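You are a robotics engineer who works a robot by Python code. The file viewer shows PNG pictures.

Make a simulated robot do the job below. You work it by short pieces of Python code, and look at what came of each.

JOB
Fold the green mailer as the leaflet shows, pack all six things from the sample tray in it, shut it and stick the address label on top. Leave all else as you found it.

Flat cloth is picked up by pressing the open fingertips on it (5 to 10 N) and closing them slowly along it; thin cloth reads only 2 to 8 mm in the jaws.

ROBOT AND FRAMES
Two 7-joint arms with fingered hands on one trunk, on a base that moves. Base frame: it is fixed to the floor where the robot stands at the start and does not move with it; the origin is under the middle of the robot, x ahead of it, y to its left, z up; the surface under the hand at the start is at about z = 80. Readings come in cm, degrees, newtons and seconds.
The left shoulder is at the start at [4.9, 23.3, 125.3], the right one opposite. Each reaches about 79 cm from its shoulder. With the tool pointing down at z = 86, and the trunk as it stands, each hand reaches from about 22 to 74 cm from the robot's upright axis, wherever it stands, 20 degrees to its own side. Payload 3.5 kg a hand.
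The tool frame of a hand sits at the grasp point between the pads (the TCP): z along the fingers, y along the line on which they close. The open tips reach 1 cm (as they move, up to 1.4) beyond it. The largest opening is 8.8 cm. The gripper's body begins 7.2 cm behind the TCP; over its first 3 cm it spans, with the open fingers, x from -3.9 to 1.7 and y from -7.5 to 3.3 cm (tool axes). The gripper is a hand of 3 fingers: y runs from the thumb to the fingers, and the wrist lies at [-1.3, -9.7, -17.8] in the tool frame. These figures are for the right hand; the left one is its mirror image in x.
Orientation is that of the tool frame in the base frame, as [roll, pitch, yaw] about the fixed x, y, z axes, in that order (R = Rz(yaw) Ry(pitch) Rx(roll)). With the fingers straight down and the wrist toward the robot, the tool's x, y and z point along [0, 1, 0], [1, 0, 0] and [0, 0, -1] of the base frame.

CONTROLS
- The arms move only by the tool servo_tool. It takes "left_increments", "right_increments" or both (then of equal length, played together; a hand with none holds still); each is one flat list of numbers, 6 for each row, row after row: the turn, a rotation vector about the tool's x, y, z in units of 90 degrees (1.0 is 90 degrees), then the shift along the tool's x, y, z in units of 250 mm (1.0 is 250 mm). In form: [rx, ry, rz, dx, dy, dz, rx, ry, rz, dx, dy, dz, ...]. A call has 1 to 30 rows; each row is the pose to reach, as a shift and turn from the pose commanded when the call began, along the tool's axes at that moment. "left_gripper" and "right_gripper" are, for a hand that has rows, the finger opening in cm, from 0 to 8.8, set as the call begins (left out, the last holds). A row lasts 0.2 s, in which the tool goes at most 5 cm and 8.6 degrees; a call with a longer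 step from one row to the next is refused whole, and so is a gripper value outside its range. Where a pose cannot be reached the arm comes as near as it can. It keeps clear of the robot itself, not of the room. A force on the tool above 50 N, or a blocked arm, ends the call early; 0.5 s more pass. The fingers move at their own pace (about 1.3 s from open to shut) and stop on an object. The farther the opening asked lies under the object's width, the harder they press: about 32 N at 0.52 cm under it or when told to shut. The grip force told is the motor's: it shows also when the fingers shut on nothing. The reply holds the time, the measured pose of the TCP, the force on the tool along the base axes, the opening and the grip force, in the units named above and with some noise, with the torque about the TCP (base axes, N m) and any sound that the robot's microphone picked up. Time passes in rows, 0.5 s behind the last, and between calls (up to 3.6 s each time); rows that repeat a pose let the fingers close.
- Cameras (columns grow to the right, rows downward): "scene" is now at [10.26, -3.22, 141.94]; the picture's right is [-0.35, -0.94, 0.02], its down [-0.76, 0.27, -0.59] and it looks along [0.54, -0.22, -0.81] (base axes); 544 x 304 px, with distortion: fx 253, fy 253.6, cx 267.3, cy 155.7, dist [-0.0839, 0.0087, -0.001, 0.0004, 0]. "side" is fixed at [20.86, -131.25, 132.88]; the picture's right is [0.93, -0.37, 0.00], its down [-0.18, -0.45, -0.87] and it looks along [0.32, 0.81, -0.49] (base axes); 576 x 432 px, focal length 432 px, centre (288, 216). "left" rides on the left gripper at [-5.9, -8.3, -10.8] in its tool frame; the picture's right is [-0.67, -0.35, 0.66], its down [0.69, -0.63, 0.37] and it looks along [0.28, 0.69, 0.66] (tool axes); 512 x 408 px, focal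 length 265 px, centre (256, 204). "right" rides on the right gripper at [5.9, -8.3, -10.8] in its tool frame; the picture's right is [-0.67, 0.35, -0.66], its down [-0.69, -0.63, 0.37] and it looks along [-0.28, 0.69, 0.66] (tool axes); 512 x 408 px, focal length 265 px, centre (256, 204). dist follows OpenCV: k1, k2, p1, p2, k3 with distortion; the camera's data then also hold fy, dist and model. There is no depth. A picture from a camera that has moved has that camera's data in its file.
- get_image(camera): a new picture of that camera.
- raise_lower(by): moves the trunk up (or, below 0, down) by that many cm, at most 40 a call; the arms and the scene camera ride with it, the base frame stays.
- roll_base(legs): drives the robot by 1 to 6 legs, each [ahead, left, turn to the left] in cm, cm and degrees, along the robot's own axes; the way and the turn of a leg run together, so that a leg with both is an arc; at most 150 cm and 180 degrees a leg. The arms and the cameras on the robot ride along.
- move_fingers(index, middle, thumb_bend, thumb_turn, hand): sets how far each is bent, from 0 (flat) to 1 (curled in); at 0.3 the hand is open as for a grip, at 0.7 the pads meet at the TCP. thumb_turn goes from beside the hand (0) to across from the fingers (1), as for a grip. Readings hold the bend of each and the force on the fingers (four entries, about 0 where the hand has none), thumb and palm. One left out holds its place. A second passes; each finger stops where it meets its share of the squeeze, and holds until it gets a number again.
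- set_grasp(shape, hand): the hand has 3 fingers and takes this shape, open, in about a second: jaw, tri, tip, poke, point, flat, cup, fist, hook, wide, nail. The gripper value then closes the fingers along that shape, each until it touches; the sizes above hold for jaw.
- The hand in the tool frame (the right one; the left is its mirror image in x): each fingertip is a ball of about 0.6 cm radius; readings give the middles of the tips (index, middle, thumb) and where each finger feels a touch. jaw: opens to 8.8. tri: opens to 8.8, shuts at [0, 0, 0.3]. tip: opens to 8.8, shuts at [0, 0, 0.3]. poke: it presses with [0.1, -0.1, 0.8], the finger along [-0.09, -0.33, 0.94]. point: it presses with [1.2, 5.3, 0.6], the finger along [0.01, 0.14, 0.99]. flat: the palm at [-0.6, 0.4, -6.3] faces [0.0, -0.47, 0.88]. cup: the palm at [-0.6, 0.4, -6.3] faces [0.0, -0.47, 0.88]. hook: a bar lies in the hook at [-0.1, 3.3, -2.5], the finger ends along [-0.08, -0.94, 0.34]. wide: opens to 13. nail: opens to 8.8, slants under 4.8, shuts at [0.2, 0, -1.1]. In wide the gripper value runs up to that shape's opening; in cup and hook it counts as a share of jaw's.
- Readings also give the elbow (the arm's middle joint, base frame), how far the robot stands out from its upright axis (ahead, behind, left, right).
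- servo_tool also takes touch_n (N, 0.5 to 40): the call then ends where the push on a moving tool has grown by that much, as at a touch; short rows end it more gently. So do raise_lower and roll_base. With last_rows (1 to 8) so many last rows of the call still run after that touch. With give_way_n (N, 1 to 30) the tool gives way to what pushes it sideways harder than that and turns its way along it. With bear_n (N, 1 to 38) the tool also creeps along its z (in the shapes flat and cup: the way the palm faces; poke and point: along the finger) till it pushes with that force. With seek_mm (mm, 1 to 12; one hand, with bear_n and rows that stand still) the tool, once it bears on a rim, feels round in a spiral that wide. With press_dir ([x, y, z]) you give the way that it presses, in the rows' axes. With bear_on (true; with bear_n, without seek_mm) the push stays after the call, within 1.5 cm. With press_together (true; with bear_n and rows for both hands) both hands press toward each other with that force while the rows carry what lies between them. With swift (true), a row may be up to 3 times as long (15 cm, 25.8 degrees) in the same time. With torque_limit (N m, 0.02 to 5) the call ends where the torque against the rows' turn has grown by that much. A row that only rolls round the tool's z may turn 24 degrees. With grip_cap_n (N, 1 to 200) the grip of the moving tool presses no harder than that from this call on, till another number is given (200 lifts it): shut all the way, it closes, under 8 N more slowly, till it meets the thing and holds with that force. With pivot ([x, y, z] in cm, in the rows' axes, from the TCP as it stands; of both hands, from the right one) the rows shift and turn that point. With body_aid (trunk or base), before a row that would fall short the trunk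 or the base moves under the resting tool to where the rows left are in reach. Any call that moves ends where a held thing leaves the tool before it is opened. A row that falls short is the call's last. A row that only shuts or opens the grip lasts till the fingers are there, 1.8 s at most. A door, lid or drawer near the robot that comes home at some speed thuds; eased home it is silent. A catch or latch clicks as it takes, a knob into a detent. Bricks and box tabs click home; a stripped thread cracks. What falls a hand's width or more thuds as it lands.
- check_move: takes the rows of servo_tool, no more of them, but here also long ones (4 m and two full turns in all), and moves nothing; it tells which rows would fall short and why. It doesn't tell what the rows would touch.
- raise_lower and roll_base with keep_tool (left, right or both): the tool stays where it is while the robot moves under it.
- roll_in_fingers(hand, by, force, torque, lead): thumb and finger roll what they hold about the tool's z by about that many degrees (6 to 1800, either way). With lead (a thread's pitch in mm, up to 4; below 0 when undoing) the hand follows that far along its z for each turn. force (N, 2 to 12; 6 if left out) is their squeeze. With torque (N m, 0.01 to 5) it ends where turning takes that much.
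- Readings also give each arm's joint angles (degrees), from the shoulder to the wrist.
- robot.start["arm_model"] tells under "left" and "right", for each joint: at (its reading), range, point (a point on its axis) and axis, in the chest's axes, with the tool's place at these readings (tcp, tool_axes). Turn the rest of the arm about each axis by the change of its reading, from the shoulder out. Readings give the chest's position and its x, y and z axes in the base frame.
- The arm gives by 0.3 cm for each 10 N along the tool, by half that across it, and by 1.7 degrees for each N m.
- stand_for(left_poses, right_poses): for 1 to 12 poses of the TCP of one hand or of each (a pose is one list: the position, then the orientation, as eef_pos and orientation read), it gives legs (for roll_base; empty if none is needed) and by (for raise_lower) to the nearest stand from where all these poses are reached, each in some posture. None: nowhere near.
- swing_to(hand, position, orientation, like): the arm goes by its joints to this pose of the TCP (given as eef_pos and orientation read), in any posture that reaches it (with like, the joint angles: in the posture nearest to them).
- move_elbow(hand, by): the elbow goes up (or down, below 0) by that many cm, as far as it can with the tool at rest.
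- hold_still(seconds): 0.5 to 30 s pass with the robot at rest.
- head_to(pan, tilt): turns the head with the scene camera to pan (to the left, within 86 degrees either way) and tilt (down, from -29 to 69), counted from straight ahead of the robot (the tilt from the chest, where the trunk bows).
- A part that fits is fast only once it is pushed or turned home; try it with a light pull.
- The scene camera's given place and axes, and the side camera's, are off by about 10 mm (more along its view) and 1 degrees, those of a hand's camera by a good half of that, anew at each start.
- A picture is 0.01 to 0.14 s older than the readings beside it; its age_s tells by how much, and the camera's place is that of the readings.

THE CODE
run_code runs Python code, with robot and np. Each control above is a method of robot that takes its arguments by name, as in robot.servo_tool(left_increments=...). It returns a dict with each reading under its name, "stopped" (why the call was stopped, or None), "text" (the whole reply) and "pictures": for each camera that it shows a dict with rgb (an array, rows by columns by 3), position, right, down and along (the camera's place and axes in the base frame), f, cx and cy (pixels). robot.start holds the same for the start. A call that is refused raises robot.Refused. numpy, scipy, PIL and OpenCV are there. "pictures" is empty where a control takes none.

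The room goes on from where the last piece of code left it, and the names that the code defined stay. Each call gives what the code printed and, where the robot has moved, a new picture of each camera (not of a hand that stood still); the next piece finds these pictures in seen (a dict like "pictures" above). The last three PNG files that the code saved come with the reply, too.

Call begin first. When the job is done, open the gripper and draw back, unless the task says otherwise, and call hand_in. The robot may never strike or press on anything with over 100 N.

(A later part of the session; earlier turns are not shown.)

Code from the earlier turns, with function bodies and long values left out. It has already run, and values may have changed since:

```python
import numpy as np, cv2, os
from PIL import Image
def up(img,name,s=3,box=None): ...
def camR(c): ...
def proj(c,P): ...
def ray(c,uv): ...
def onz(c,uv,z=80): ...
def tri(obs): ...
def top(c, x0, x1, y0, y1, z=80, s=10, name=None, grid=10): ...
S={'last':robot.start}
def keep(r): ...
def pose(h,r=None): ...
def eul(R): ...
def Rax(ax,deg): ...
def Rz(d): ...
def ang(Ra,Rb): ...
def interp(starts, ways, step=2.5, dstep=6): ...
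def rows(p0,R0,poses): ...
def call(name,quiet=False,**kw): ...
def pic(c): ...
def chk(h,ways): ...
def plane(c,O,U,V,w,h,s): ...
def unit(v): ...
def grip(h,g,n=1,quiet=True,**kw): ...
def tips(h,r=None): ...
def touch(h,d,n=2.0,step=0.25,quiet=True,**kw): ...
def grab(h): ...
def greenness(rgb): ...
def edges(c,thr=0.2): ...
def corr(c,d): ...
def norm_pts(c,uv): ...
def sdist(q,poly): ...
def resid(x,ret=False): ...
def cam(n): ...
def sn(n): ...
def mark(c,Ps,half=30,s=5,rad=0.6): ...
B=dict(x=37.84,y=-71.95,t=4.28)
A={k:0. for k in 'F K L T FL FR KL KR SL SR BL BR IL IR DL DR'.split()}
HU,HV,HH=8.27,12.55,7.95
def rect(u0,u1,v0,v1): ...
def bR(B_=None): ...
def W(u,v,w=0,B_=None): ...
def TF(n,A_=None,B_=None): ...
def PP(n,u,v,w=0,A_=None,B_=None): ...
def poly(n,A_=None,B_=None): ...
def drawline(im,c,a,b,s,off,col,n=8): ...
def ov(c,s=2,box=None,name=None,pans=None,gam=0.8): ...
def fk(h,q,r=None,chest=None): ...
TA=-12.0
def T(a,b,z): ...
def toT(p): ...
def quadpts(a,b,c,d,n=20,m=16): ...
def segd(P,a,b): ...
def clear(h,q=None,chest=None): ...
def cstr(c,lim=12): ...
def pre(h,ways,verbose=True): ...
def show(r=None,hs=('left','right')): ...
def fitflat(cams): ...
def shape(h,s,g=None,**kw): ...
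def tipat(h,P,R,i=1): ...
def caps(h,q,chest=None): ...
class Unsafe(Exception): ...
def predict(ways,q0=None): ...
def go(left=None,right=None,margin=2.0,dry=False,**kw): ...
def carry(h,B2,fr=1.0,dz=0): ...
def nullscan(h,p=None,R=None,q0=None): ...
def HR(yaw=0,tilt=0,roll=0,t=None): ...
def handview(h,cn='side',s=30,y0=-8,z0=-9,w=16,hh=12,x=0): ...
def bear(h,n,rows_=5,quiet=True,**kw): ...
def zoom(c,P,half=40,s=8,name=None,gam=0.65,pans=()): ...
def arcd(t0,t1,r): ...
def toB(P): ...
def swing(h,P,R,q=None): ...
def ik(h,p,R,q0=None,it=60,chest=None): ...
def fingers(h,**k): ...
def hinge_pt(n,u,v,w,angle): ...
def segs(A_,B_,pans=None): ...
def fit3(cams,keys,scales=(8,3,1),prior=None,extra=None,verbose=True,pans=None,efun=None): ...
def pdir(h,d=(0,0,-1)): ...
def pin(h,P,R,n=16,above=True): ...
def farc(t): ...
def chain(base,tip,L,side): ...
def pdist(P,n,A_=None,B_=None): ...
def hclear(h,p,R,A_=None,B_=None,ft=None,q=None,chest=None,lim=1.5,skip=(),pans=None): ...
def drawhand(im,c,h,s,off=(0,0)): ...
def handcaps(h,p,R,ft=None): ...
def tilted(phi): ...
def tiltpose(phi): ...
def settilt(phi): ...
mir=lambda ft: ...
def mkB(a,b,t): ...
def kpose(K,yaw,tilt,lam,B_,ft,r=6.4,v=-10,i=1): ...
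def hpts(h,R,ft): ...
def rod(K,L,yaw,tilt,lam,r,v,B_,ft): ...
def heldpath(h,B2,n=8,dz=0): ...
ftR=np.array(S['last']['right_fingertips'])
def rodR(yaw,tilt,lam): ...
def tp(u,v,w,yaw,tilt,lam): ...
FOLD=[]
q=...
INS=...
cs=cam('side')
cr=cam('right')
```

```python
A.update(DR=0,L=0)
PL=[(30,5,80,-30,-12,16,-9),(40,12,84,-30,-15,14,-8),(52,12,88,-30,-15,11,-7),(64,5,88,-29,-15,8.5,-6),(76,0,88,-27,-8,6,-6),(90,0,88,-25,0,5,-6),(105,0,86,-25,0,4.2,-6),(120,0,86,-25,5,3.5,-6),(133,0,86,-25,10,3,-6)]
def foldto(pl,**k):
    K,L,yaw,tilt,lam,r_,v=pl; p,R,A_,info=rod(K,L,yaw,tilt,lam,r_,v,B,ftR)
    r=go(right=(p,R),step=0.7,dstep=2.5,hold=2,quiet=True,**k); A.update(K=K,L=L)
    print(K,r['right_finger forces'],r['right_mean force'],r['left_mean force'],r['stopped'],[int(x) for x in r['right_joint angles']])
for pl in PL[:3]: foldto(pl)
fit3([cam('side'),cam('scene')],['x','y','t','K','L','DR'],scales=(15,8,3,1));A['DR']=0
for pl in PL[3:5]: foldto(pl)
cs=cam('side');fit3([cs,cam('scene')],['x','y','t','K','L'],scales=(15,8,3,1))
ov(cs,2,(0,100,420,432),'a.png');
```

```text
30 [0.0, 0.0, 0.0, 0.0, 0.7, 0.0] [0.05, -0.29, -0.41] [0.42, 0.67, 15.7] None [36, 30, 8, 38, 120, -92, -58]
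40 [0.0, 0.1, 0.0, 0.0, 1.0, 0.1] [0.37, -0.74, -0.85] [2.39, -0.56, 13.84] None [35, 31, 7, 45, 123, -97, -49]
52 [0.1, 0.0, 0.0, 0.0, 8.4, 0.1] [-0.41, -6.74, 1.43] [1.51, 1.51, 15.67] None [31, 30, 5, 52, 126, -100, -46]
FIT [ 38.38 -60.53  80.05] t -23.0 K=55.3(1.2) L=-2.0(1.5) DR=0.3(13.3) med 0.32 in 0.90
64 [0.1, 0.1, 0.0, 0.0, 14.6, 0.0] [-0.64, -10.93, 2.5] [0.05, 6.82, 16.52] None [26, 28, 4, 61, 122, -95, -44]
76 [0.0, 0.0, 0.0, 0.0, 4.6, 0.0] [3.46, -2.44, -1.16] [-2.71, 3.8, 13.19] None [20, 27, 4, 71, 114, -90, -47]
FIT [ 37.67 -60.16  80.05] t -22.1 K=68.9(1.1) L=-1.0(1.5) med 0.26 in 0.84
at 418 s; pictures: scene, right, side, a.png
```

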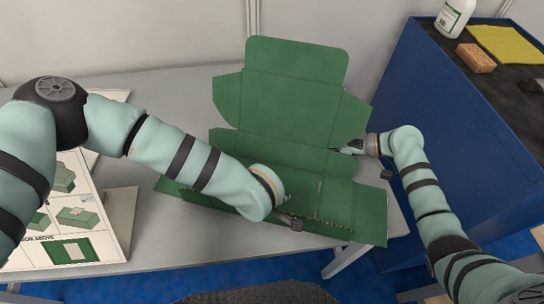

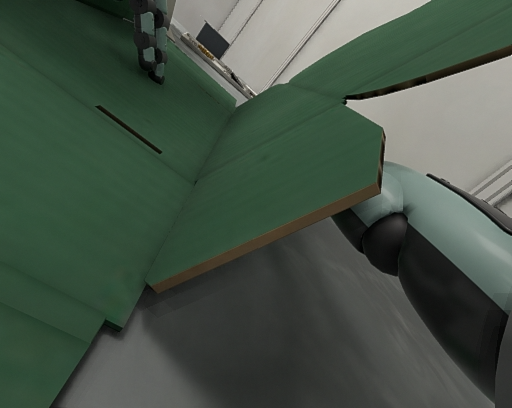

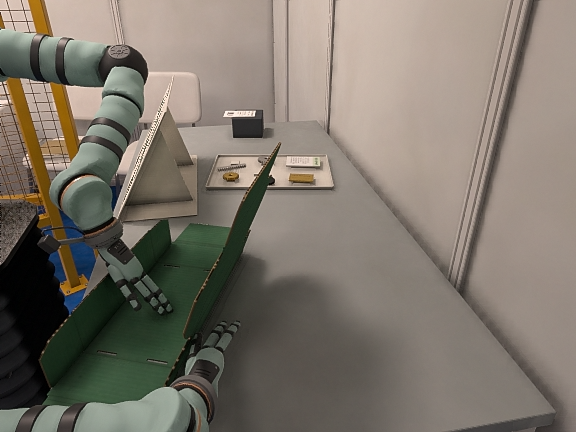

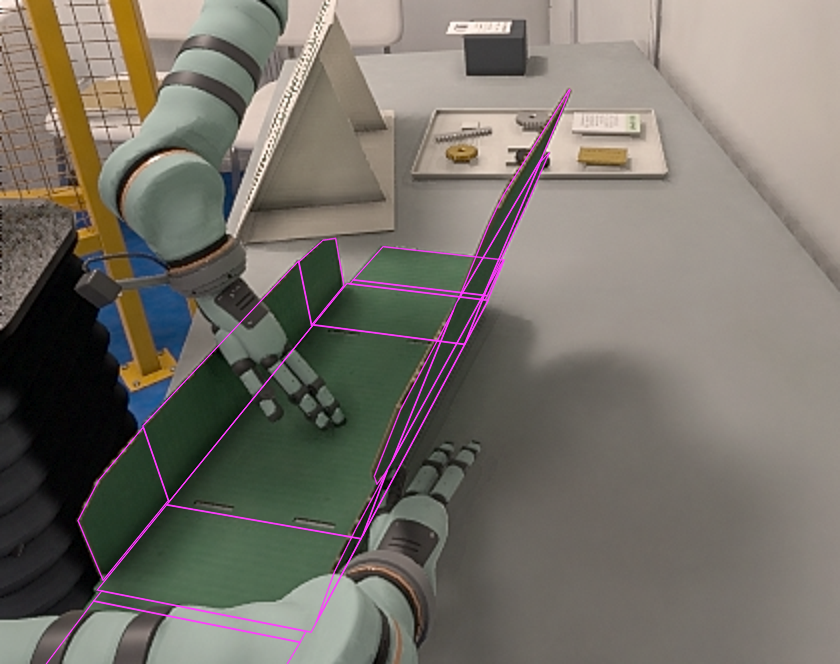

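```python
cr=cam('right');A['KR']=15
fit3([cs,cam('scene'),cr],['x','y','t','K','L','KR','DR'],scales=(15,8,3,1))
Rk,tk=TF('K');print((tips('right')-tk)@Rk-[HU,0,0]);print([l for l in S['last']['text'].split('\n') if 'right' in l and ('touch' in l or 'finger' in l)])
ov(cr,2,name='a.png');
```

```text
FIT [ 37.64 -60.22  80.05] t -22.0 K=68.5(0.4) L=2.8(0.6) KR=21.6(0.4) DR=-14.6(7.0) med 0.49 in 0.76
[[  6.21  -6.68  -3.2 ]
 [  6.56  -5.9   -5.14]
 [  5.54 -10.31  -0.7 ]]
['right_finger_force: 0.1', 'right_finger forces: [0.0, 0.0, 0.0, 0.0, 4.6, 0.0]', 'right_fingertips: [[0.99, 8.13, -2.14], [-0.94, 8.87, -1.64], [3.37, 4.72, -3.74]]', 'right_touch: [-, -, [4.0, 4.65, -4.24]]']
at 418 s; pictures: a.png
```

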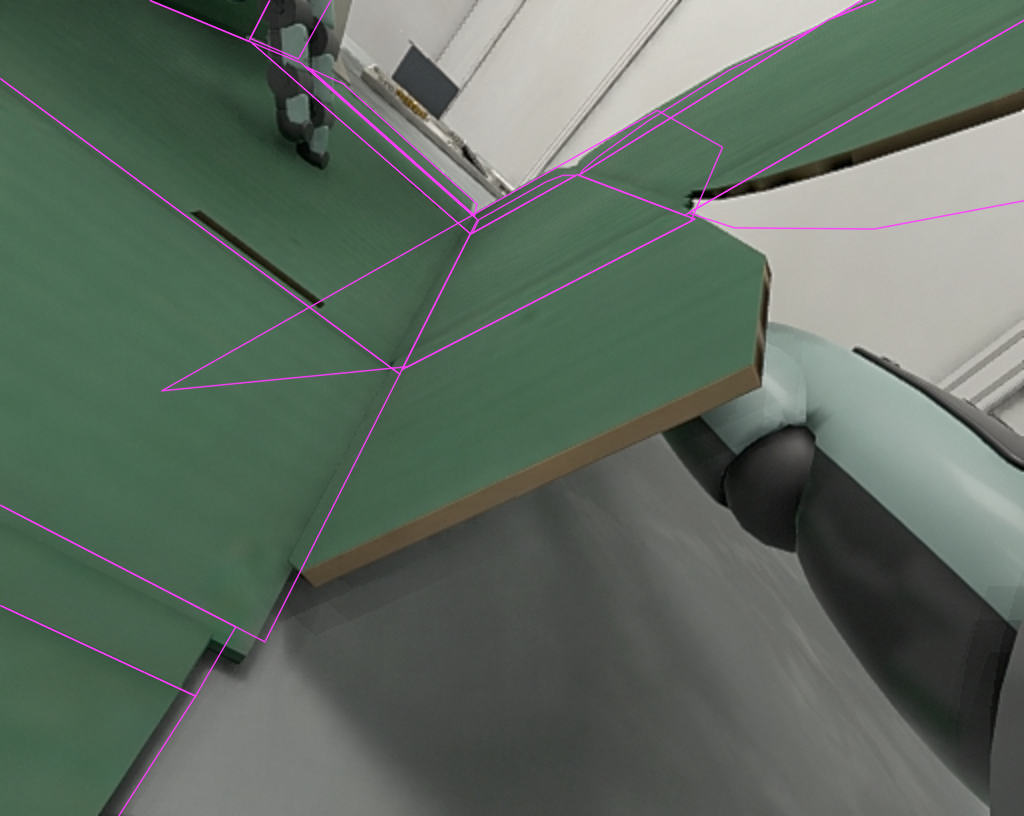

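```python
A.update(KR=0,DR=0,L=-1,K=69);fit3([cs,cam('scene')],['x','y','t','K','L'])
ftR=np.array(S['last']['right_fingertips'])
PL=[(80,0,90,-27,-6,6.2,-6),(92,0,90,-25,0,5.6,-6),(105,0,89,-25,0,4.8,-6),(119,0,88,-25,5,4.2,-6)]
for pl in PL:
    foldto(pl);print('  ',S['last']['right_touch'])
cs=cam('side');fit3([cs,cam('scene')],['x','y','t','K','L'],scales=(15,8,3,1))
ov(cs,2,(0,100,420,432),'a.png');
```

```text
FIT [ 37.66 -60.16  80.05] t -22.1 K=68.8(1.1) L=-0.9(1.5) med 0.27 in 0.84
80 [0.0, 0.1, 0.0, 0.0, 2.9, 0.0] [2.05, -2.08, -1.98] [-4.3, -0.59, 13.73] None [20, 27, 4, 72, 117, -93, -49]
   [None, None, [3.46, 4.82, -4.32]]
92 [0.1, 0.1, 0.0, 0.0, 3.5, 0.0] [2.6, -1.79, -2.03] [-4.45, -1.07, 15.38] None [17, 27, 4, 80, 112, -90, -50]
   [None, None, [3.18, 5.03, -4.31]]
105 [0.1, 0.1, 0.0, 0.1, 3.2, 0.0] [2.75, -1.6, -0.87] [-2.75, -0.84, 14.84] None [14, 27, 4, 85, 111, -89, -48]
   [None, None, [3.04, 3.3, -4.75]]
119 [0.0, 0.1, 0.1, 0.0, 3.5, 0.0] [2.61, -2.93, 0.51] [-2.54, -0.97, 14.27] None [9, 25, 6, 91, 107, -85, -51]
   [None, None, [3.15, 3.2, -4.67]]
FIT [ 37.61 -60.11  80.05] t -22.3 K=111.1(0.9) L=-2.7(1.2) med 0.31 in 0.84
at 424 s; pictures: scene, right, side, a.png
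```

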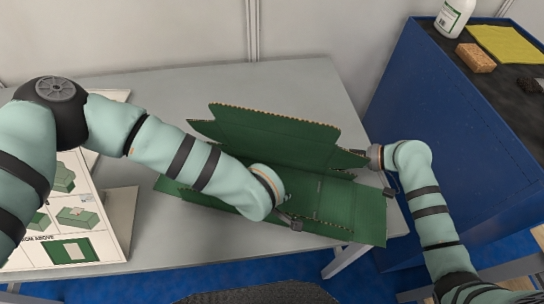

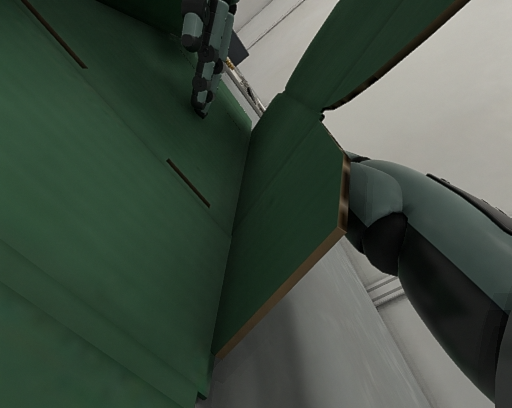

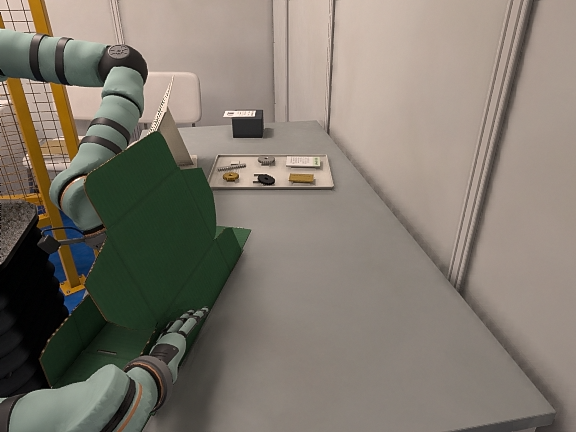

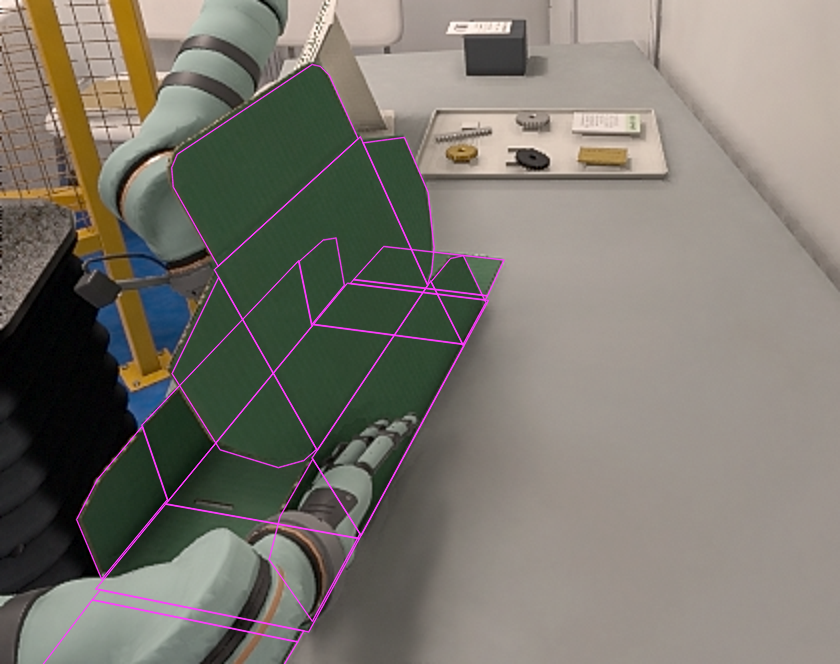

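```python
for pl in [(129,0,88,-24,7,3.7,-6),(138,0,88,-23,9,3.2,-6)]:
    foldto(pl);print('  ',S['last']['right_touch'],cstr(clear('right'),5))
A.update(K=128,L=-8)
cs=cam('side');cr=cam('right');fit3([cs,cam('scene')],['x','y','t','K','L','T'],scales=(15,8,3,1))
ov(cs,2,(0,100,420,432),'a.png');ov(cr,1.5,name='b.png',pans=['K','KR','base']);
```

```text
129 [0.1, 0.1, 0.0, 0.1, 3.8, 0.0] [1.83, -2.56, 2.57] [-2.07, -1.06, 14.28] None [7, 24, 5, 95, 103, -84, -51]
   [None, None, [3.03, 4.68, -3.65]] table:4.3(cam)
138 [0.1, 0.0, 0.0, 0.0, 6.0, 0.0] [3.54, -2.52, 5.94] [-2.65, -0.88, 14.54] None [6, 22, 6, 97, 101, -84, -53]
   [None, None, [2.95, 3.22, -4.46]] table:3.9(cam)
FIT [ 37.58 -60.04  80.05] t -22.4 K=129.4(1.7) L=-9.4(2.7) T=-2.4(2.3) med 0.34 in 0.69
at 426 s; pictures: scene, right, side, a.png, b.png
```

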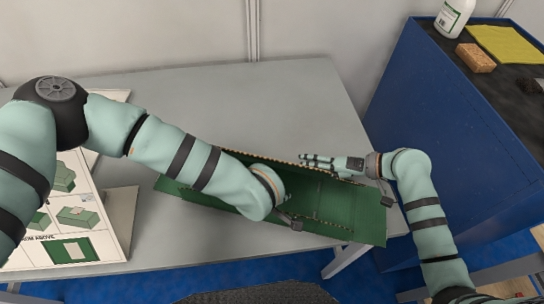

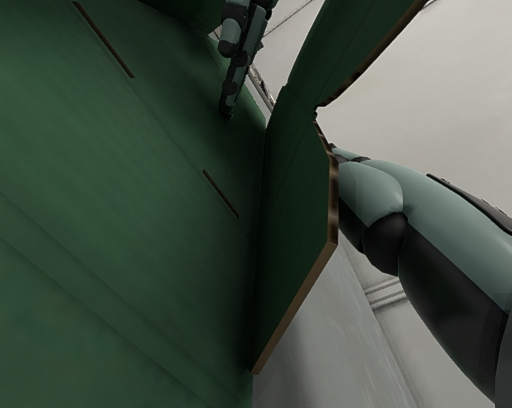

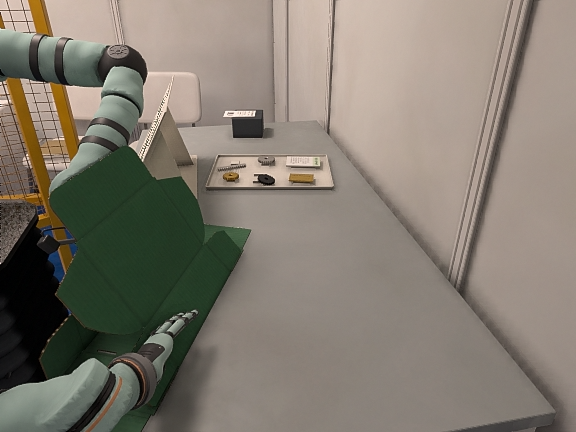

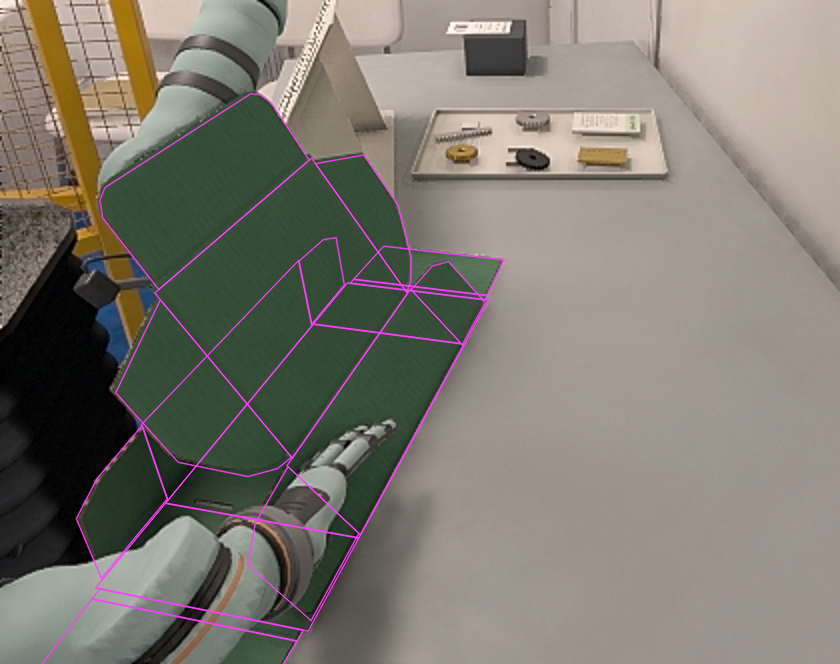

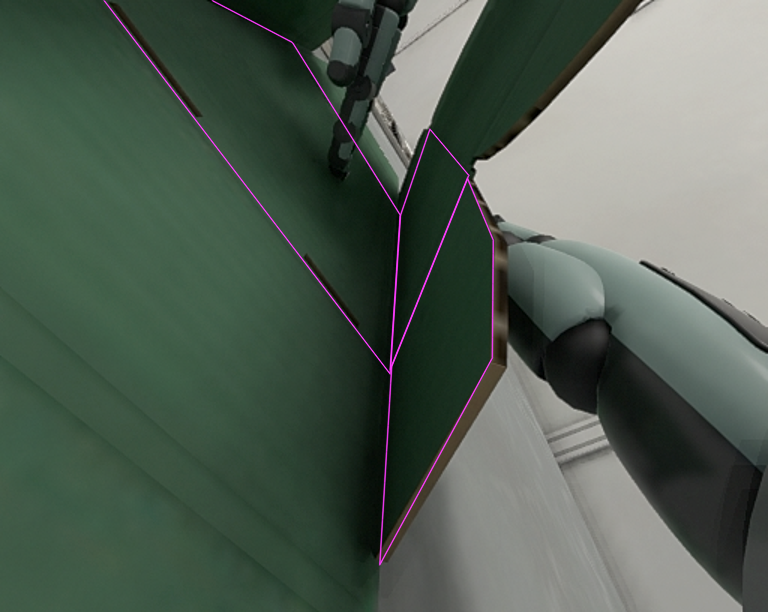

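```python
call('hold_still',quiet=True,seconds=2)
for pl in [(119,0,88,-25,5,4.2,-6),(100,0,89,-25,0,4.8,-6),(84,0,90,-27,-6,6.0,-6)]: foldto(pl)
A.update(K=86,L=-2,T=0)
cs=cam('side');fit3([cs,cam('scene')],['x','y','t','K','L','T'],scales=(15,8,3,1))
```

```text
119 [0.0, 0.1, 0.1, 0.0, 1.2, 0.0] [1.65, -0.56, 0.37] [-1.86, -0.66, 14.72] None [9, 24, 6, 91, 106, -86, -51]
100 [0.0, 0.0, 0.0, 0.0, 0.7, 0.1] [1.06, -0.26, 0.09] [-1.44, -1.0, 14.11] None [14, 26, 5, 84, 110, -88, -49]
84 [0.2, 0.0, 0.0, 0.0, 0.1, 0.0] [0.28, -0.01, 0.1] [-1.19, -1.04, 14.19] None [19, 27, 4, 74, 116, -92, -48]
FIT [ 37.65 -60.08  80.05] t -22.4 K=95.9(1.1) L=0.0(1.7) T=-5.3(1.6) med 0.41 in 0.77
at 433 s; pictures: scene, right, side
```

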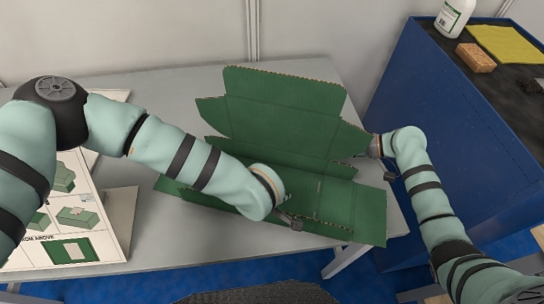

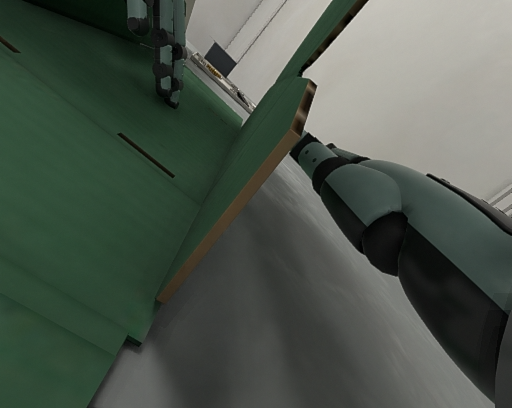

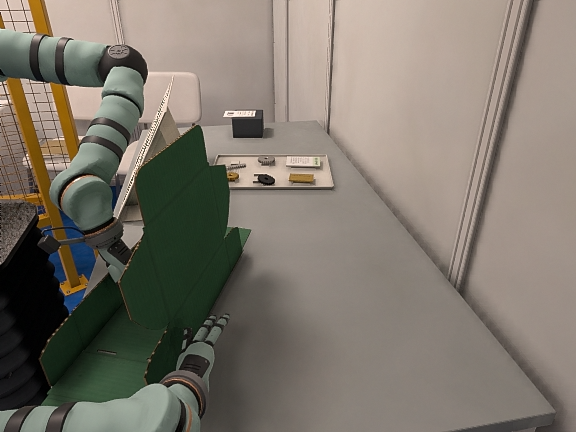

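```python
A.update(K=95,L=0,T=0);fit3([cs,cam('scene')],['x','y','t','K','L'])
def pathcheck(h,ways,A_=None,lim=0.5,ft=None,skip=(),pans=None):
    if isinstance(ways,tuple): ways=[ways]
    path=interp({h:pose(h)},{h:[(np.array(p,float),R) for p,R in ways]},1.5,6)[h]; worst={};q=None
    for i,(p,R) in enumerate(path):
        q,e=ik(h,p,R,q)
        for k,v in hclear(h,p,R,A_,q=q,lim=lim,ft=ft,skip=skip,pans=pans).items():
            if k not in worst or v<worst[k][0]: worst[k]=(v,'%d/%d'%(i+1,len(path)))
    return worst
ftR=np.array(S['last']['right_fingertips'])
w=[tp(14.5,-23,7,85,-25,0),tp(8,-25,12,70,-15,0),tp(2,-20,13,55,-10,0),tp(4.5,-9.5,12.5,40,-10,0)]
print(pathcheck('right',w));print(go(right=w,dry=True))
```

```text
FIT [ 37.64 -60.08  80.05] t -22.3 K=96.7(1.0) L=-2.0(1.3) med 0.50 in 0.76
{}
DRY right ikerr 2.4 [ -9   4   0 141  49 -98  18] post:6.3(upper) cab:2.2(wrist) table:3.7(upper) mutual 4.1
[('right', 'ik', np.float64(2.389295935630244), array([ -9,   4,   0, 141,  49, -98,  18]))]
at 433 s; pictures: none, as the robot has not moved
```

```python
print(toB(tips('right')))
w=[tp(14.5,-15,7,84,-22,0),tp(13,-22.5,8,68,-15,0),tp(5,-22.5,11,66,-15,0),tp(5.3,-9.5,12,72,-18,0)]
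print(pathcheck('right',w));bad=go(right=w,dry=True);print(bad)
if not bad:
    go(right=w,step=1.8)
```

```text
[[ 12.01  -6.82   5.68]
 [ 13.92  -5.95   5.36]
 [  9.5  -10.64   5.92]]
{}
DRY right ikerr 0.0 [ -6  31   7 125  91 -79 -15] post:11.0(fore2) cab:8.3(wrist) table:5.0(cam) mutual 13.0
[]
R T [ 33.15 -76.41  87.69] box [  2.05 -16.8    7.64] F [-0.7, -0.2, 0.1] w 8.05 ff [0.1, 0.1, 0.0, 0.0, 0.1, 0.0] j [-6, 31, 7, 125, 91, -80, -15] table:7.9(upper)
at 438 s; pictures: scene, right, side
```

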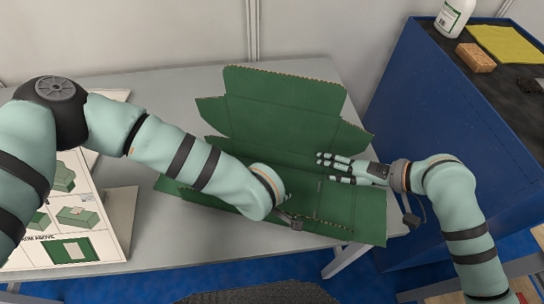

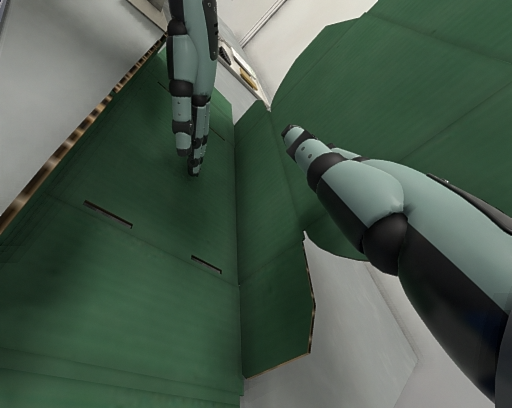

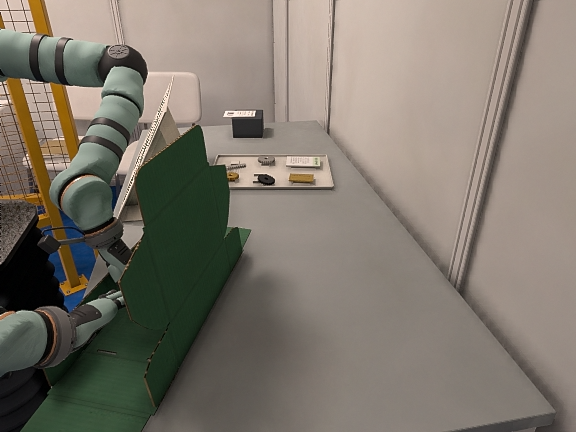

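```python
def kback(t): 
    a=np.radians(t); return tp(HU+12*np.cos(a)-0.75*np.sin(a),-9.5,12*np.sin(a)+0.75*np.cos(a),68,-18,0)
def kreverse(tt):
    r=go(right=[kback(t) for t in np.linspace(96,tt,6)],step=0.8,hold=4,quiet=True);print(r['right_finger forces'],r['right_mean force'])
    A.update(K=tt+4,L=-10);fit3([cam('side'),cam('scene')],['x','y','t','K','L'],scales=(15,8,3,1))
    go(right=[kback(t) for t in np.linspace(tt,102,5)],step=1.0,hold=4,quiet=True)
    A.update(K=90,L=-2);fit3([cam('side'),cam('scene')],['x','y','t','K','L'],scales=(15,8,3,1))
kreverse(58)
```

```text
[0.0, 0.6, 0.0, 0.0, 0.1, 0.0] [-0.42, 0.14, 0.26]
FIT [ 37.69 -60.08  80.05] t -22.4 K=60.9(1.0) L=-4.8(1.4) med 0.33 in 0.85
FIT [ 37.72 -60.03  80.05] t -22.3 K=65.8(1.7) L=-2.5(2.5) med 0.29 in 0.87
at 445 s; pictures: scene, right, side
```

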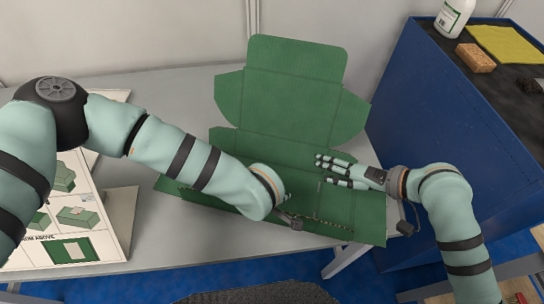

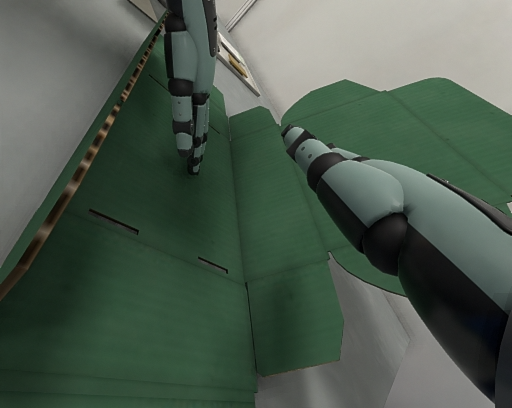

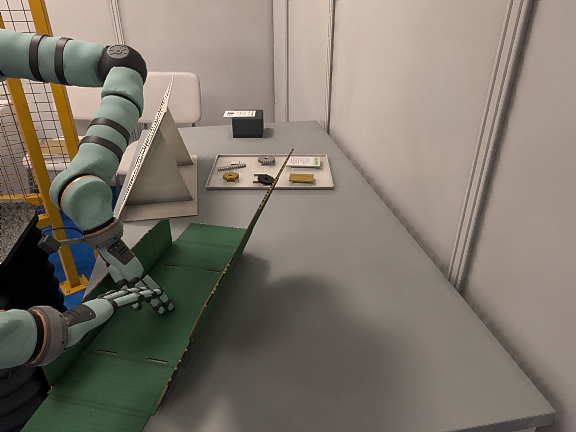

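```python
w=[tp(5,-22.5,11,66,-15,0),tp(17,-23,8.5,70,-20,-8),tp(17,-22.5,5.2,76,-26,-8),tp(17.5,-14,5.0,85,-28,-10),tp(17,-6,4.8,88,-28,-10)]
print(pathcheck('right',w));bad=go(right=w,dry=True);print(bad)
```

```text
{}
DRY right ikerr 0.0 [ 25  27   4  62 119 -93 -49] post:9.4(fore2) cab:3.2(wrist) table:3.2(wrist) mutual 13.7
[]
at 445 s; pictures: none, as the robot has not moved
```

```python
go(right=w,step=1.8,quiet=True)
FW=[(80,0,90,-27,-6,6.0,-6),(92,0,90,-25,0,5.6,-6),(105,0,89,-25,0,4.8,-6),(119,0,88,-25,5,4.2,-6)]
def kfold(K):
    for pl in FW+[(K,0,88,-24,7,3.8,-6)]: foldto(pl)
    call('hold_still',quiet=True,seconds=1)
    A.update(K=K-8,L=0);fit3([cam('side'),cam('scene')],['x','y','t','K','L'],scales=(15,8,3,1))
    for pl in FW[::-1]:
        p,R,_,_=rod(*pl,B,ftR);go(right=(p,R),step=1.2,quiet=True)
    call('hold_still',quiet=True,seconds=1)
    A.update(K=87,L=0);fit3([cam('side'),cam('scene')],['x','y','t','K','L'],scales=(15,8,3,1))
kfold(127)
```

```text
80 [0.0, 0.0, 0.0, 0.0, 0.6, 0.0] [0.21, -0.15, -0.27] [-0.98, -0.25, 14.2] None [20, 27, 4, 72, 117, -93, -49]
92 [0.1, 0.0, 0.0, 0.1, 0.9, 0.1] [0.68, -0.38, 0.22] [-1.14, 0.06, 14.99] None [17, 27, 4, 80, 111, -90, -49]
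105 [0.1, 0.1, 0.0, 0.0, 1.1, 0.0] [0.98, 0.04, -0.17] [-0.77, -0.64, 14.63] None [14, 26, 5, 85, 110, -88, -48]
119 [0.0, 0.0, 0.1, 0.0, 2.4, 0.0] [1.36, -1.14, 1.1] [-1.0, -0.22, 14.75] None [10, 25, 6, 91, 106, -85, -51]
127 [0.0, 0.0, 0.0, 0.0, 2.6, 0.1] [2.5, -2.14, 0.97] [0.68, -1.18, 16.14] None [8, 24, 5, 94, 104, -84, -51]
FIT [ 37.57 -60.12  80.05] t -22.4 K=119.7(1.2) L=-4.1(1.6) med 0.36 in 0.74
FIT [ 37.66 -60.07  80.05] t -22.4 K=90.3(1.0) L=-1.9(1.3) med 0.41 in 0.79
at 463 s; pictures: scene, right, side
```

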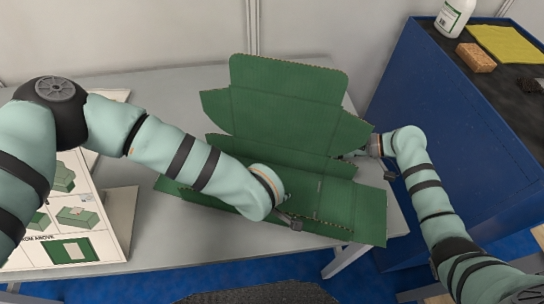

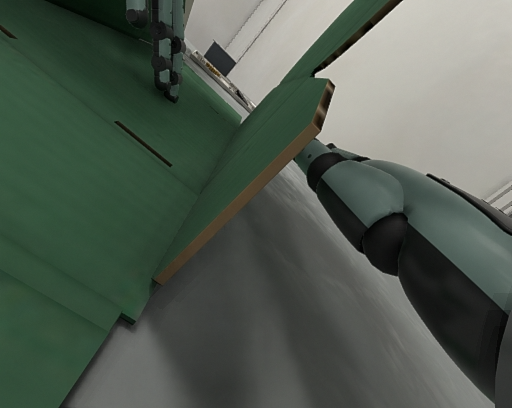

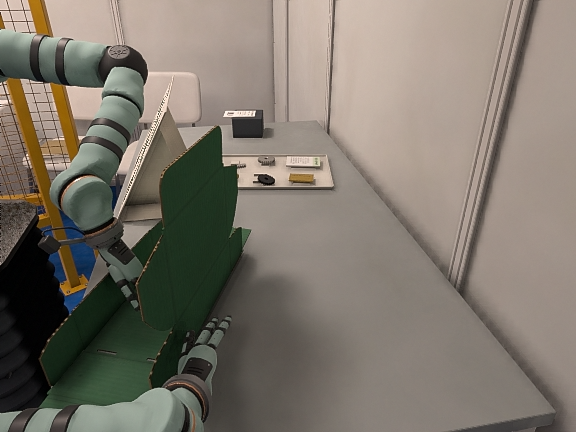

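```python
def contact(h,n,A_,uvw,R,i,ft=None,side=-1,pans=None,off=0.0):
    # put tip i over panel point, then slide along the normal until the hand just touches
    ft=np.array(S['last'][h+'_fingertips']) if ft is None else ft
    P,rad,nm=hpts(h,R,ft); Rn,tn=TF(n,A_); N=Rn[:,2]*(-side); p=PP(n,uvw[0],uvw[1],side*4,A_)-R@ft[i]
    for it in range(40):
        D=pdist(P+p,n,A_)-rad; d=D.min()
        if d<0.02: break
        p=p+N*d
    j=D.argmin(); loc=(P[j]+p-tn)@Rn
    return p+N*off,R,(str(nm[j]),loc[:2].round(1))
def earpath(h,n,es,yawf,tilt=-15,rho=6.3,wz=3.2,i=0,verbose=True):
    s=1 if n[1]=='L' else -1; su=1 if n[0]=='K' else -1; out=[];q=None
    for e in es:
        A_=dict(A);A_[n]=e;R=HR(-s*yawf(e),tilt)
        p,R,info=contact(h,n,A_,(su*(HU+wz),s*(12.25+rho)),R,i); out.append((p,R))
        if verbose:
            q,er=ik(h,p,R,q);print(e,*info,q.astype(int),'%.1f'%er,cstr(clear(h,q),4),{k:v for k,v in hclear(h,p,R,A_,q=q,lim=0.8).items() if not k.startswith(n+'/')})
    return out
w0=[tp(13,-17.5,4,88,-22,0)]
print(pathcheck('right',w0))
wE=earpath('right','KR',[0,15,30,45,60,75,90,105,117],lambda e:max(75,92-e*0.25),tilt=-18,rho=6.6)
```

```text
{'KR/th2': (-0.2, '6/8'), 'KR/th1': (0.4, '5/8')}
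0 idx1 [ 12.7 -19.8] [  8  37   9  78 121 -99 -55] 0.0  {}
15 idx2 [ 11.5 -18.8] [  2  36  11  86 118 -94 -52] 0.0  {}
30 idx2 [ 11.5 -18.8] [ -2  33  12  93 114 -90 -50] 0.0  {}
45 idx2 [ 11.5 -18.8] [ -7  31  13 100 109 -86 -47] 0.0  {}
60 idx2 [ 11.5 -18.8] [-10  27  12 106 103 -82 -44] 0.0  {}
75 idx2 [ 11.5 -18.8] [-12  25  11 109  99 -79 -42] 0.0  {}
90 mid2 [ 11.2 -16.8] [-12  23  10 111  96 -79 -41] 0.0  {}
105 mid2 [ 11.2 -17. ] [-11  22   8 112  94 -78 -39] 0.0  {}
117 mid2 [ 11.2 -17.2] [-10  21   7 112  92 -78 -38] 0.0  {}
at 463 s; pictures: none, as the robot has not moved
```

```python
go(right=[tp(15,-12,4.6,88,-24,0),tp(13.5,-18,3.8,90,-20,0)],quiet=True,step=1.5)
for k in range(0,9,2):
    r=go(right=wE[k:k+2],step=0.8,dstep=3,hold=2,quiet=True);print(r['right_finger forces'],r['right_mean force'],r['stopped'])
A['KR']=117
c1r=cam('right');cs1=cam('scene')
i1=np.hstack([zoom(cs1,W(5,-12,4),45,6,pans=['KR','K']),cv2.resize(ov(c1r,1.5,pans=['KR','K']),(678,540))])
go(right=wE[7:3:-1],step=1.2,hold=3,quiet=True)
A['KR']=82
c1r=cam('right');cs1=cam('scene')
i2=np.hstack([zoom(cs1,W(5,-12,4),45,6,pans=['KR','K']),cv2.resize(ov(c1r,1.5,pans=['KR','K']),(678,540))])
Image.fromarray(np.vstack([i1,i2])).save('a.png')
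```

```text
[0.8, 0.0, 0.0, 0.0, 0.0, 0.0] [0.63, -0.41, 0.21] None
[1.1, 0.0, 0.1, 0.1, 0.1, 0.0] [0.4, -1.29, 0.28] None
[0.6, 0.0, 0.0, 0.0, 0.1, 0.0] [0.28, -1.05, -0.03] None
[0.0, 1.1, 0.0, 0.0, 0.0, 0.0] [-0.68, -0.68, 0.43] None
[0.1, 0.8, 0.0, 0.0, 0.0, 0.1] [-0.62, -0.63, -0.3] None
at 477 s; pictures: scene, right, side, a.png
```

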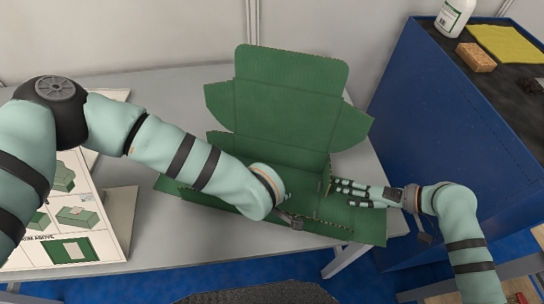

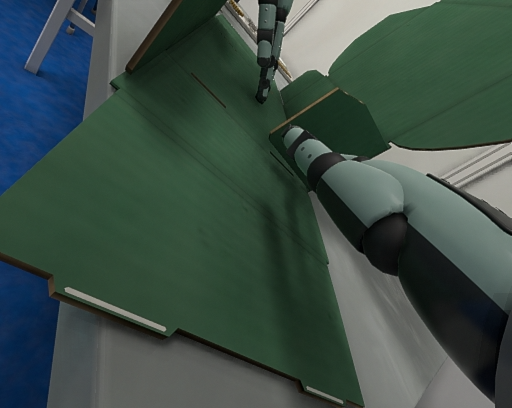

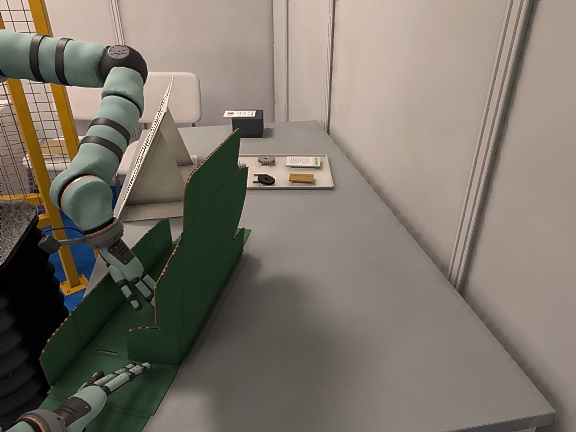

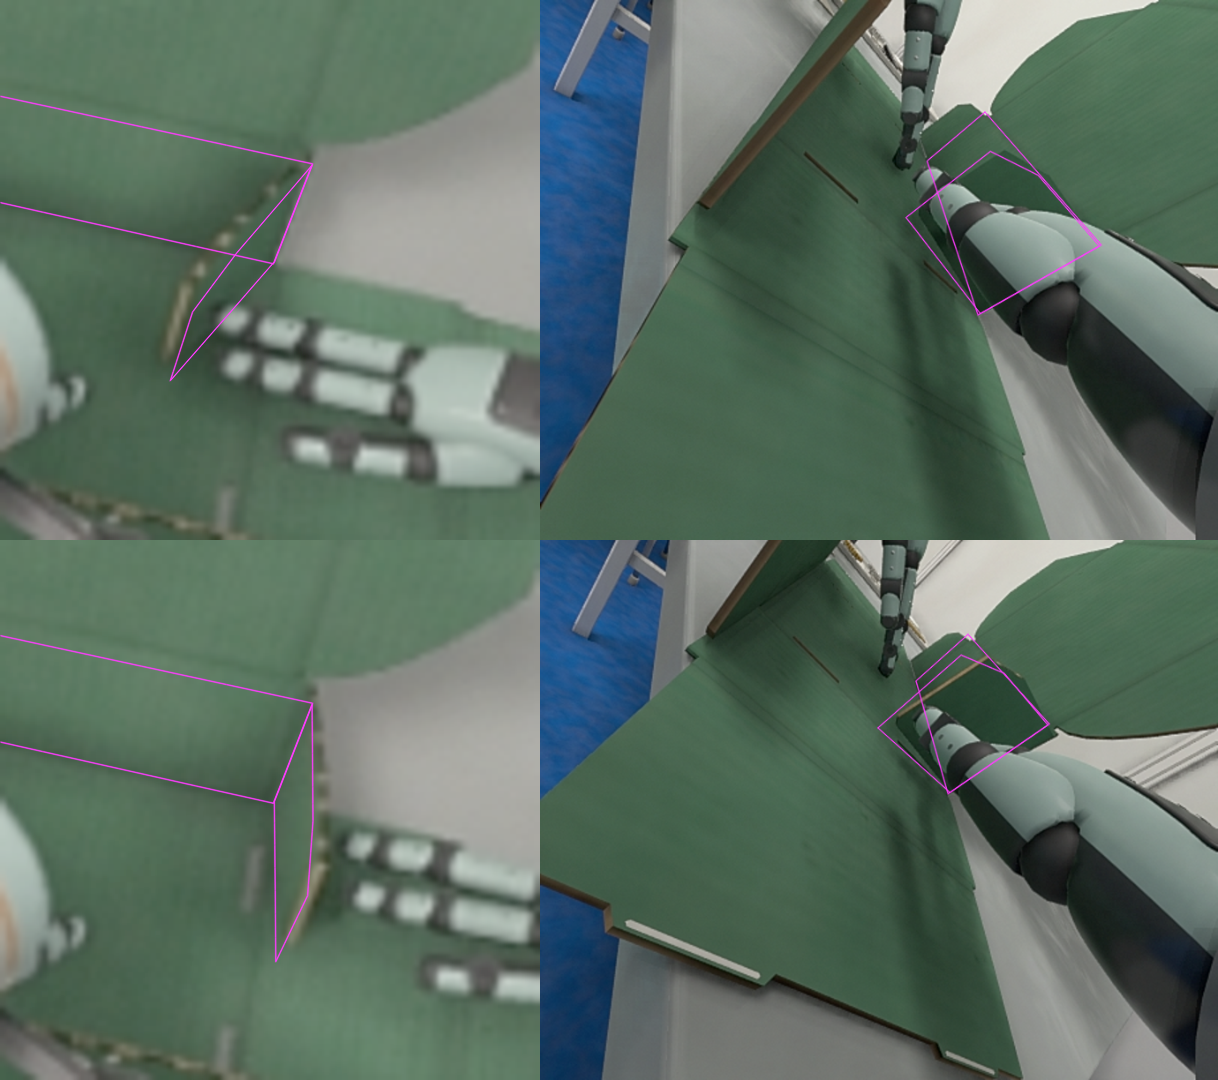

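```python
A.update(KR=80,K=86);fit3([cam('side'),cam('scene')],['x','y','t','K','L','F'])
w0=[tp(-2,-22.5,5,80,-18,0),tp(-11,-22.8,4,80,-18,0),tp(-10.8,-18.5,3.4,80,-18,0)]
print(pathcheck('right',w0));print(go(right=w0,dry=True))
wE=earpath('right','FR',[0,15,30,45,60,75,90,105,118],lambda e:min(88,78+e*0.15),tilt=-18,rho=6.3,i=1)
```

```text
FIT [ 37.67 -60.05  80.05] t -22.5 K=84.4(0.9) L=-2.4(1.2) F=89.0(0.9) med 0.40 in 0.82
{}
DRY right ikerr 0.0 [-37  17  16 125 107 -86 -54] post:11.6(wrist) cab:11.9(wrist) table:4.5(palm) mutual 15.3
[]
0 mid2 [-11.5 -18.6] [-35  19  15 124 105 -82 -53] 0.0  {}
15 mid2 [-11.5 -18.6] [-31  22  15 121 107 -84 -52] 0.0  {}
30 mid2 [-11.5 -18.6] [-27  25  14 118 109 -85 -51] 0.0  {}
45 mid2 [-11.5 -18.6] [-23  27  13 116 110 -86 -50] 0.0  {}
60 mid2 [-11.5 -18.6] [-19  28  11 113 110 -87 -49] 0.0  {}
75 mid2 [-11.5 -18.6] [-16  29   9 113 109 -87 -47] 0.0  {}
90 mid2 [-11.5 -18.6] [-14  28   8 113 106 -86 -46] 0.0  {}
105 mid2 [-11.5 -18.6] [-13  26   6 113 103 -86 -44] 0.0  {}
118 idx2 [-11.5 -16.4] [-12  25   4 114 101 -85 -43] 0.0  {}
at 477 s; pictures: none, as the robot has not moved
```

```python
go(right=w0,quiet=True,step=1.5)
for k in range(0,9,3):
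    r=go(right=wE[k:k+3],step=0.8,dstep=3,hold=2,quiet=True);print(r['right_finger forces'],r['right_mean force'],r['stopped'])
call('hold_still',quiet=True,seconds=1)
go(right=wE[7:3:-1],step=1.2,hold=3,quiet=True)
go(right=tp(0,-24,9,70,-15,0))
A['FR']=80
def topview(c,name='a.png',pans=None,half=90,s=5,P=None): return zoom(c,W(0,0,4) if P is None else P,half,s,name,pans=pans if pans is not None else ['F','K','FR','KR','FL','KL','base'])
topview(cam('scene'),half=60,s=7,P=W(0,-9,4));
```

```text
[0.0, 3.7, 0.1, 0.1, 0.0, 0.1] [-4.18, -0.3, -0.23] None
[0.0, 0.7, 0.0, 0.1, 0.0, 0.0] [-0.91, -0.66, 0.04] None
[1.3, 0.0, 0.0, 0.0, 0.0, 0.0] [-0.29, -1.12, 0.15] None
R T [ 22.3  -87.57  85.13] box [ -3.69 -31.3    5.08] F [0.2, -0.3, -0.5] w 0.0 ff [0.0, 0.0, 0.0, 0.1, 0.0, 0.1] j [-29, 31, 27, 124, 111, -83, -36]
at 493 s; pictures: scene, right, side, a.png
```

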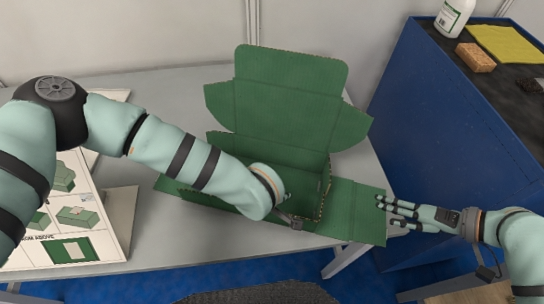

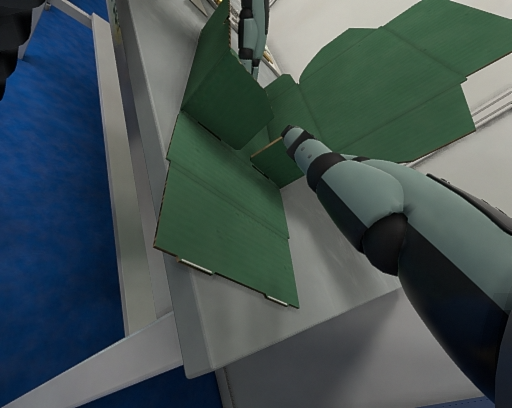

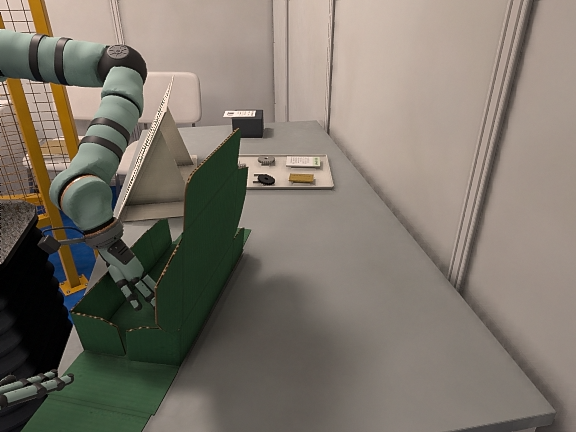

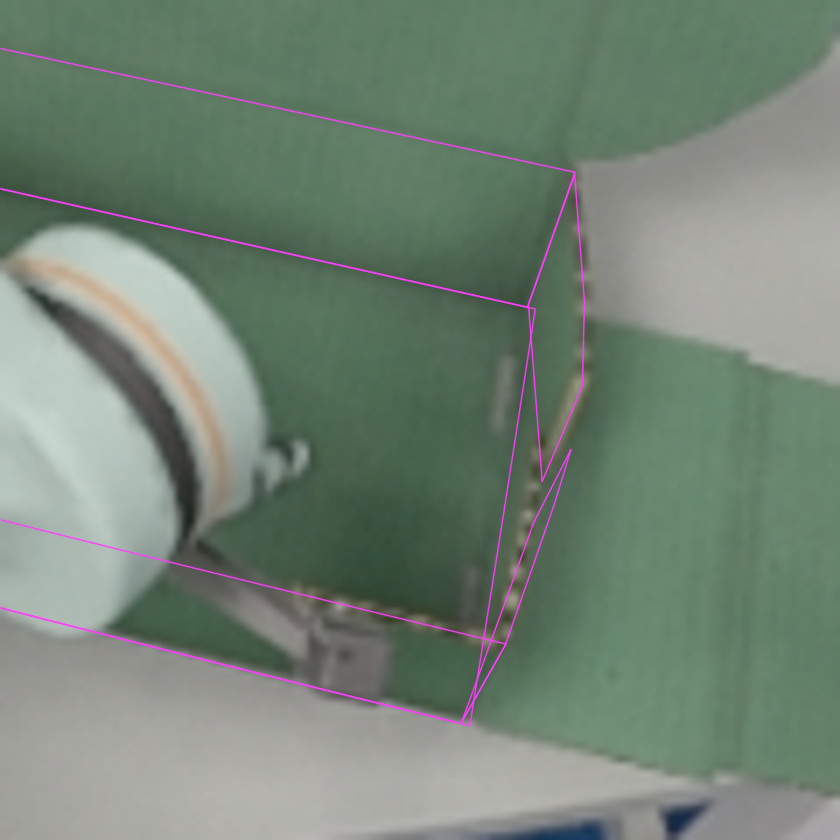

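```python
A['FR']=86
def baseclear(da,db,dz=0,dyaw=0):
    r=S['last']; out={}
    for f in (0.5,1):
        c=np.array(r['robot x, y, heading']); o=np.r_[c[:2],0]; Rr=Rz(dyaw*f)
        ch=(o+Rr@(np.array(r['chest position'])-o)+T(da,db,dz)*f,Rr@np.array(r['chest axes']).T)
        for h in('left','right'):
            for k,v in clear(h,chest=ch).items():
                if (h,k) not in out or v<out[(h,k)]: out[(h,k)]=v
    return {k:(round(v[0],1),v[1]) for k,v in out.items() if v[0]<6}
def drive(da,db,dyaw=0,margin=2.5,**kw):
    c=baseclear(da,db,0,dyaw)
    if any(v[0]<margin and k[1]!='table' for k,v in c.items()): raise Unsafe(str(c))
    hd=S['last']['robot x, y, heading'][2]; d=T(da,db,0)@Rz(hd)
    r=call('roll_base',quiet=True,legs=[[float(d[0]),float(d[1]),0]]+([[0,0,float(dyaw)]] if dyaw else []),**kw); xy=r['robot x, y, heading']; print('robot',toT([xy[0],xy[1],0]),xy[2]-TA,r['stopped'])
p,R=pose('left')
go(left=[(p+[0,0,1.5],R),(p+T(0,3,14),R),(T(34,-45,100),HR(-5,20,t=TA))])
go(right=(T(30,-85,98),HR(25,5,t=TA)))
drive(-9,-2)
shape('right','jaw',4.0)
fit3([cam('side'),cam('scene')],['x','y','t','K','L','F'])
```

```text
L T [ 34.6  -44.99  99.55] box [-8.59 12.75 19.5 ] F [0.3, -0.1, -0.8] w 0.0 ff [0.0, 0.0, 0.1, 0.0, 0.1, 0.0] j [111, 51, -100, 123, 105, -75, 112] 
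R T [ 29.98 -85.21  97.81] box [  2.51 -26.19  17.76] F [0.2, 0.5, -1.7] w 0.0 ff [0.1, 0.1, 0.1, 0.0, 0.1, 0.1] j [-7, 68, 18, 138, 99, -92, 40] 
robot [-11.97 -54.11   0.  ] 0.40000000000000036 None
FIT [ 37.46 -59.98  80.05] t -22.3 K=83.9(0.9) L=-2.0(1.3) F=86.9(1.0) med 0.28 in 0.98
at 503 s; pictures: scene, right, left, side
```

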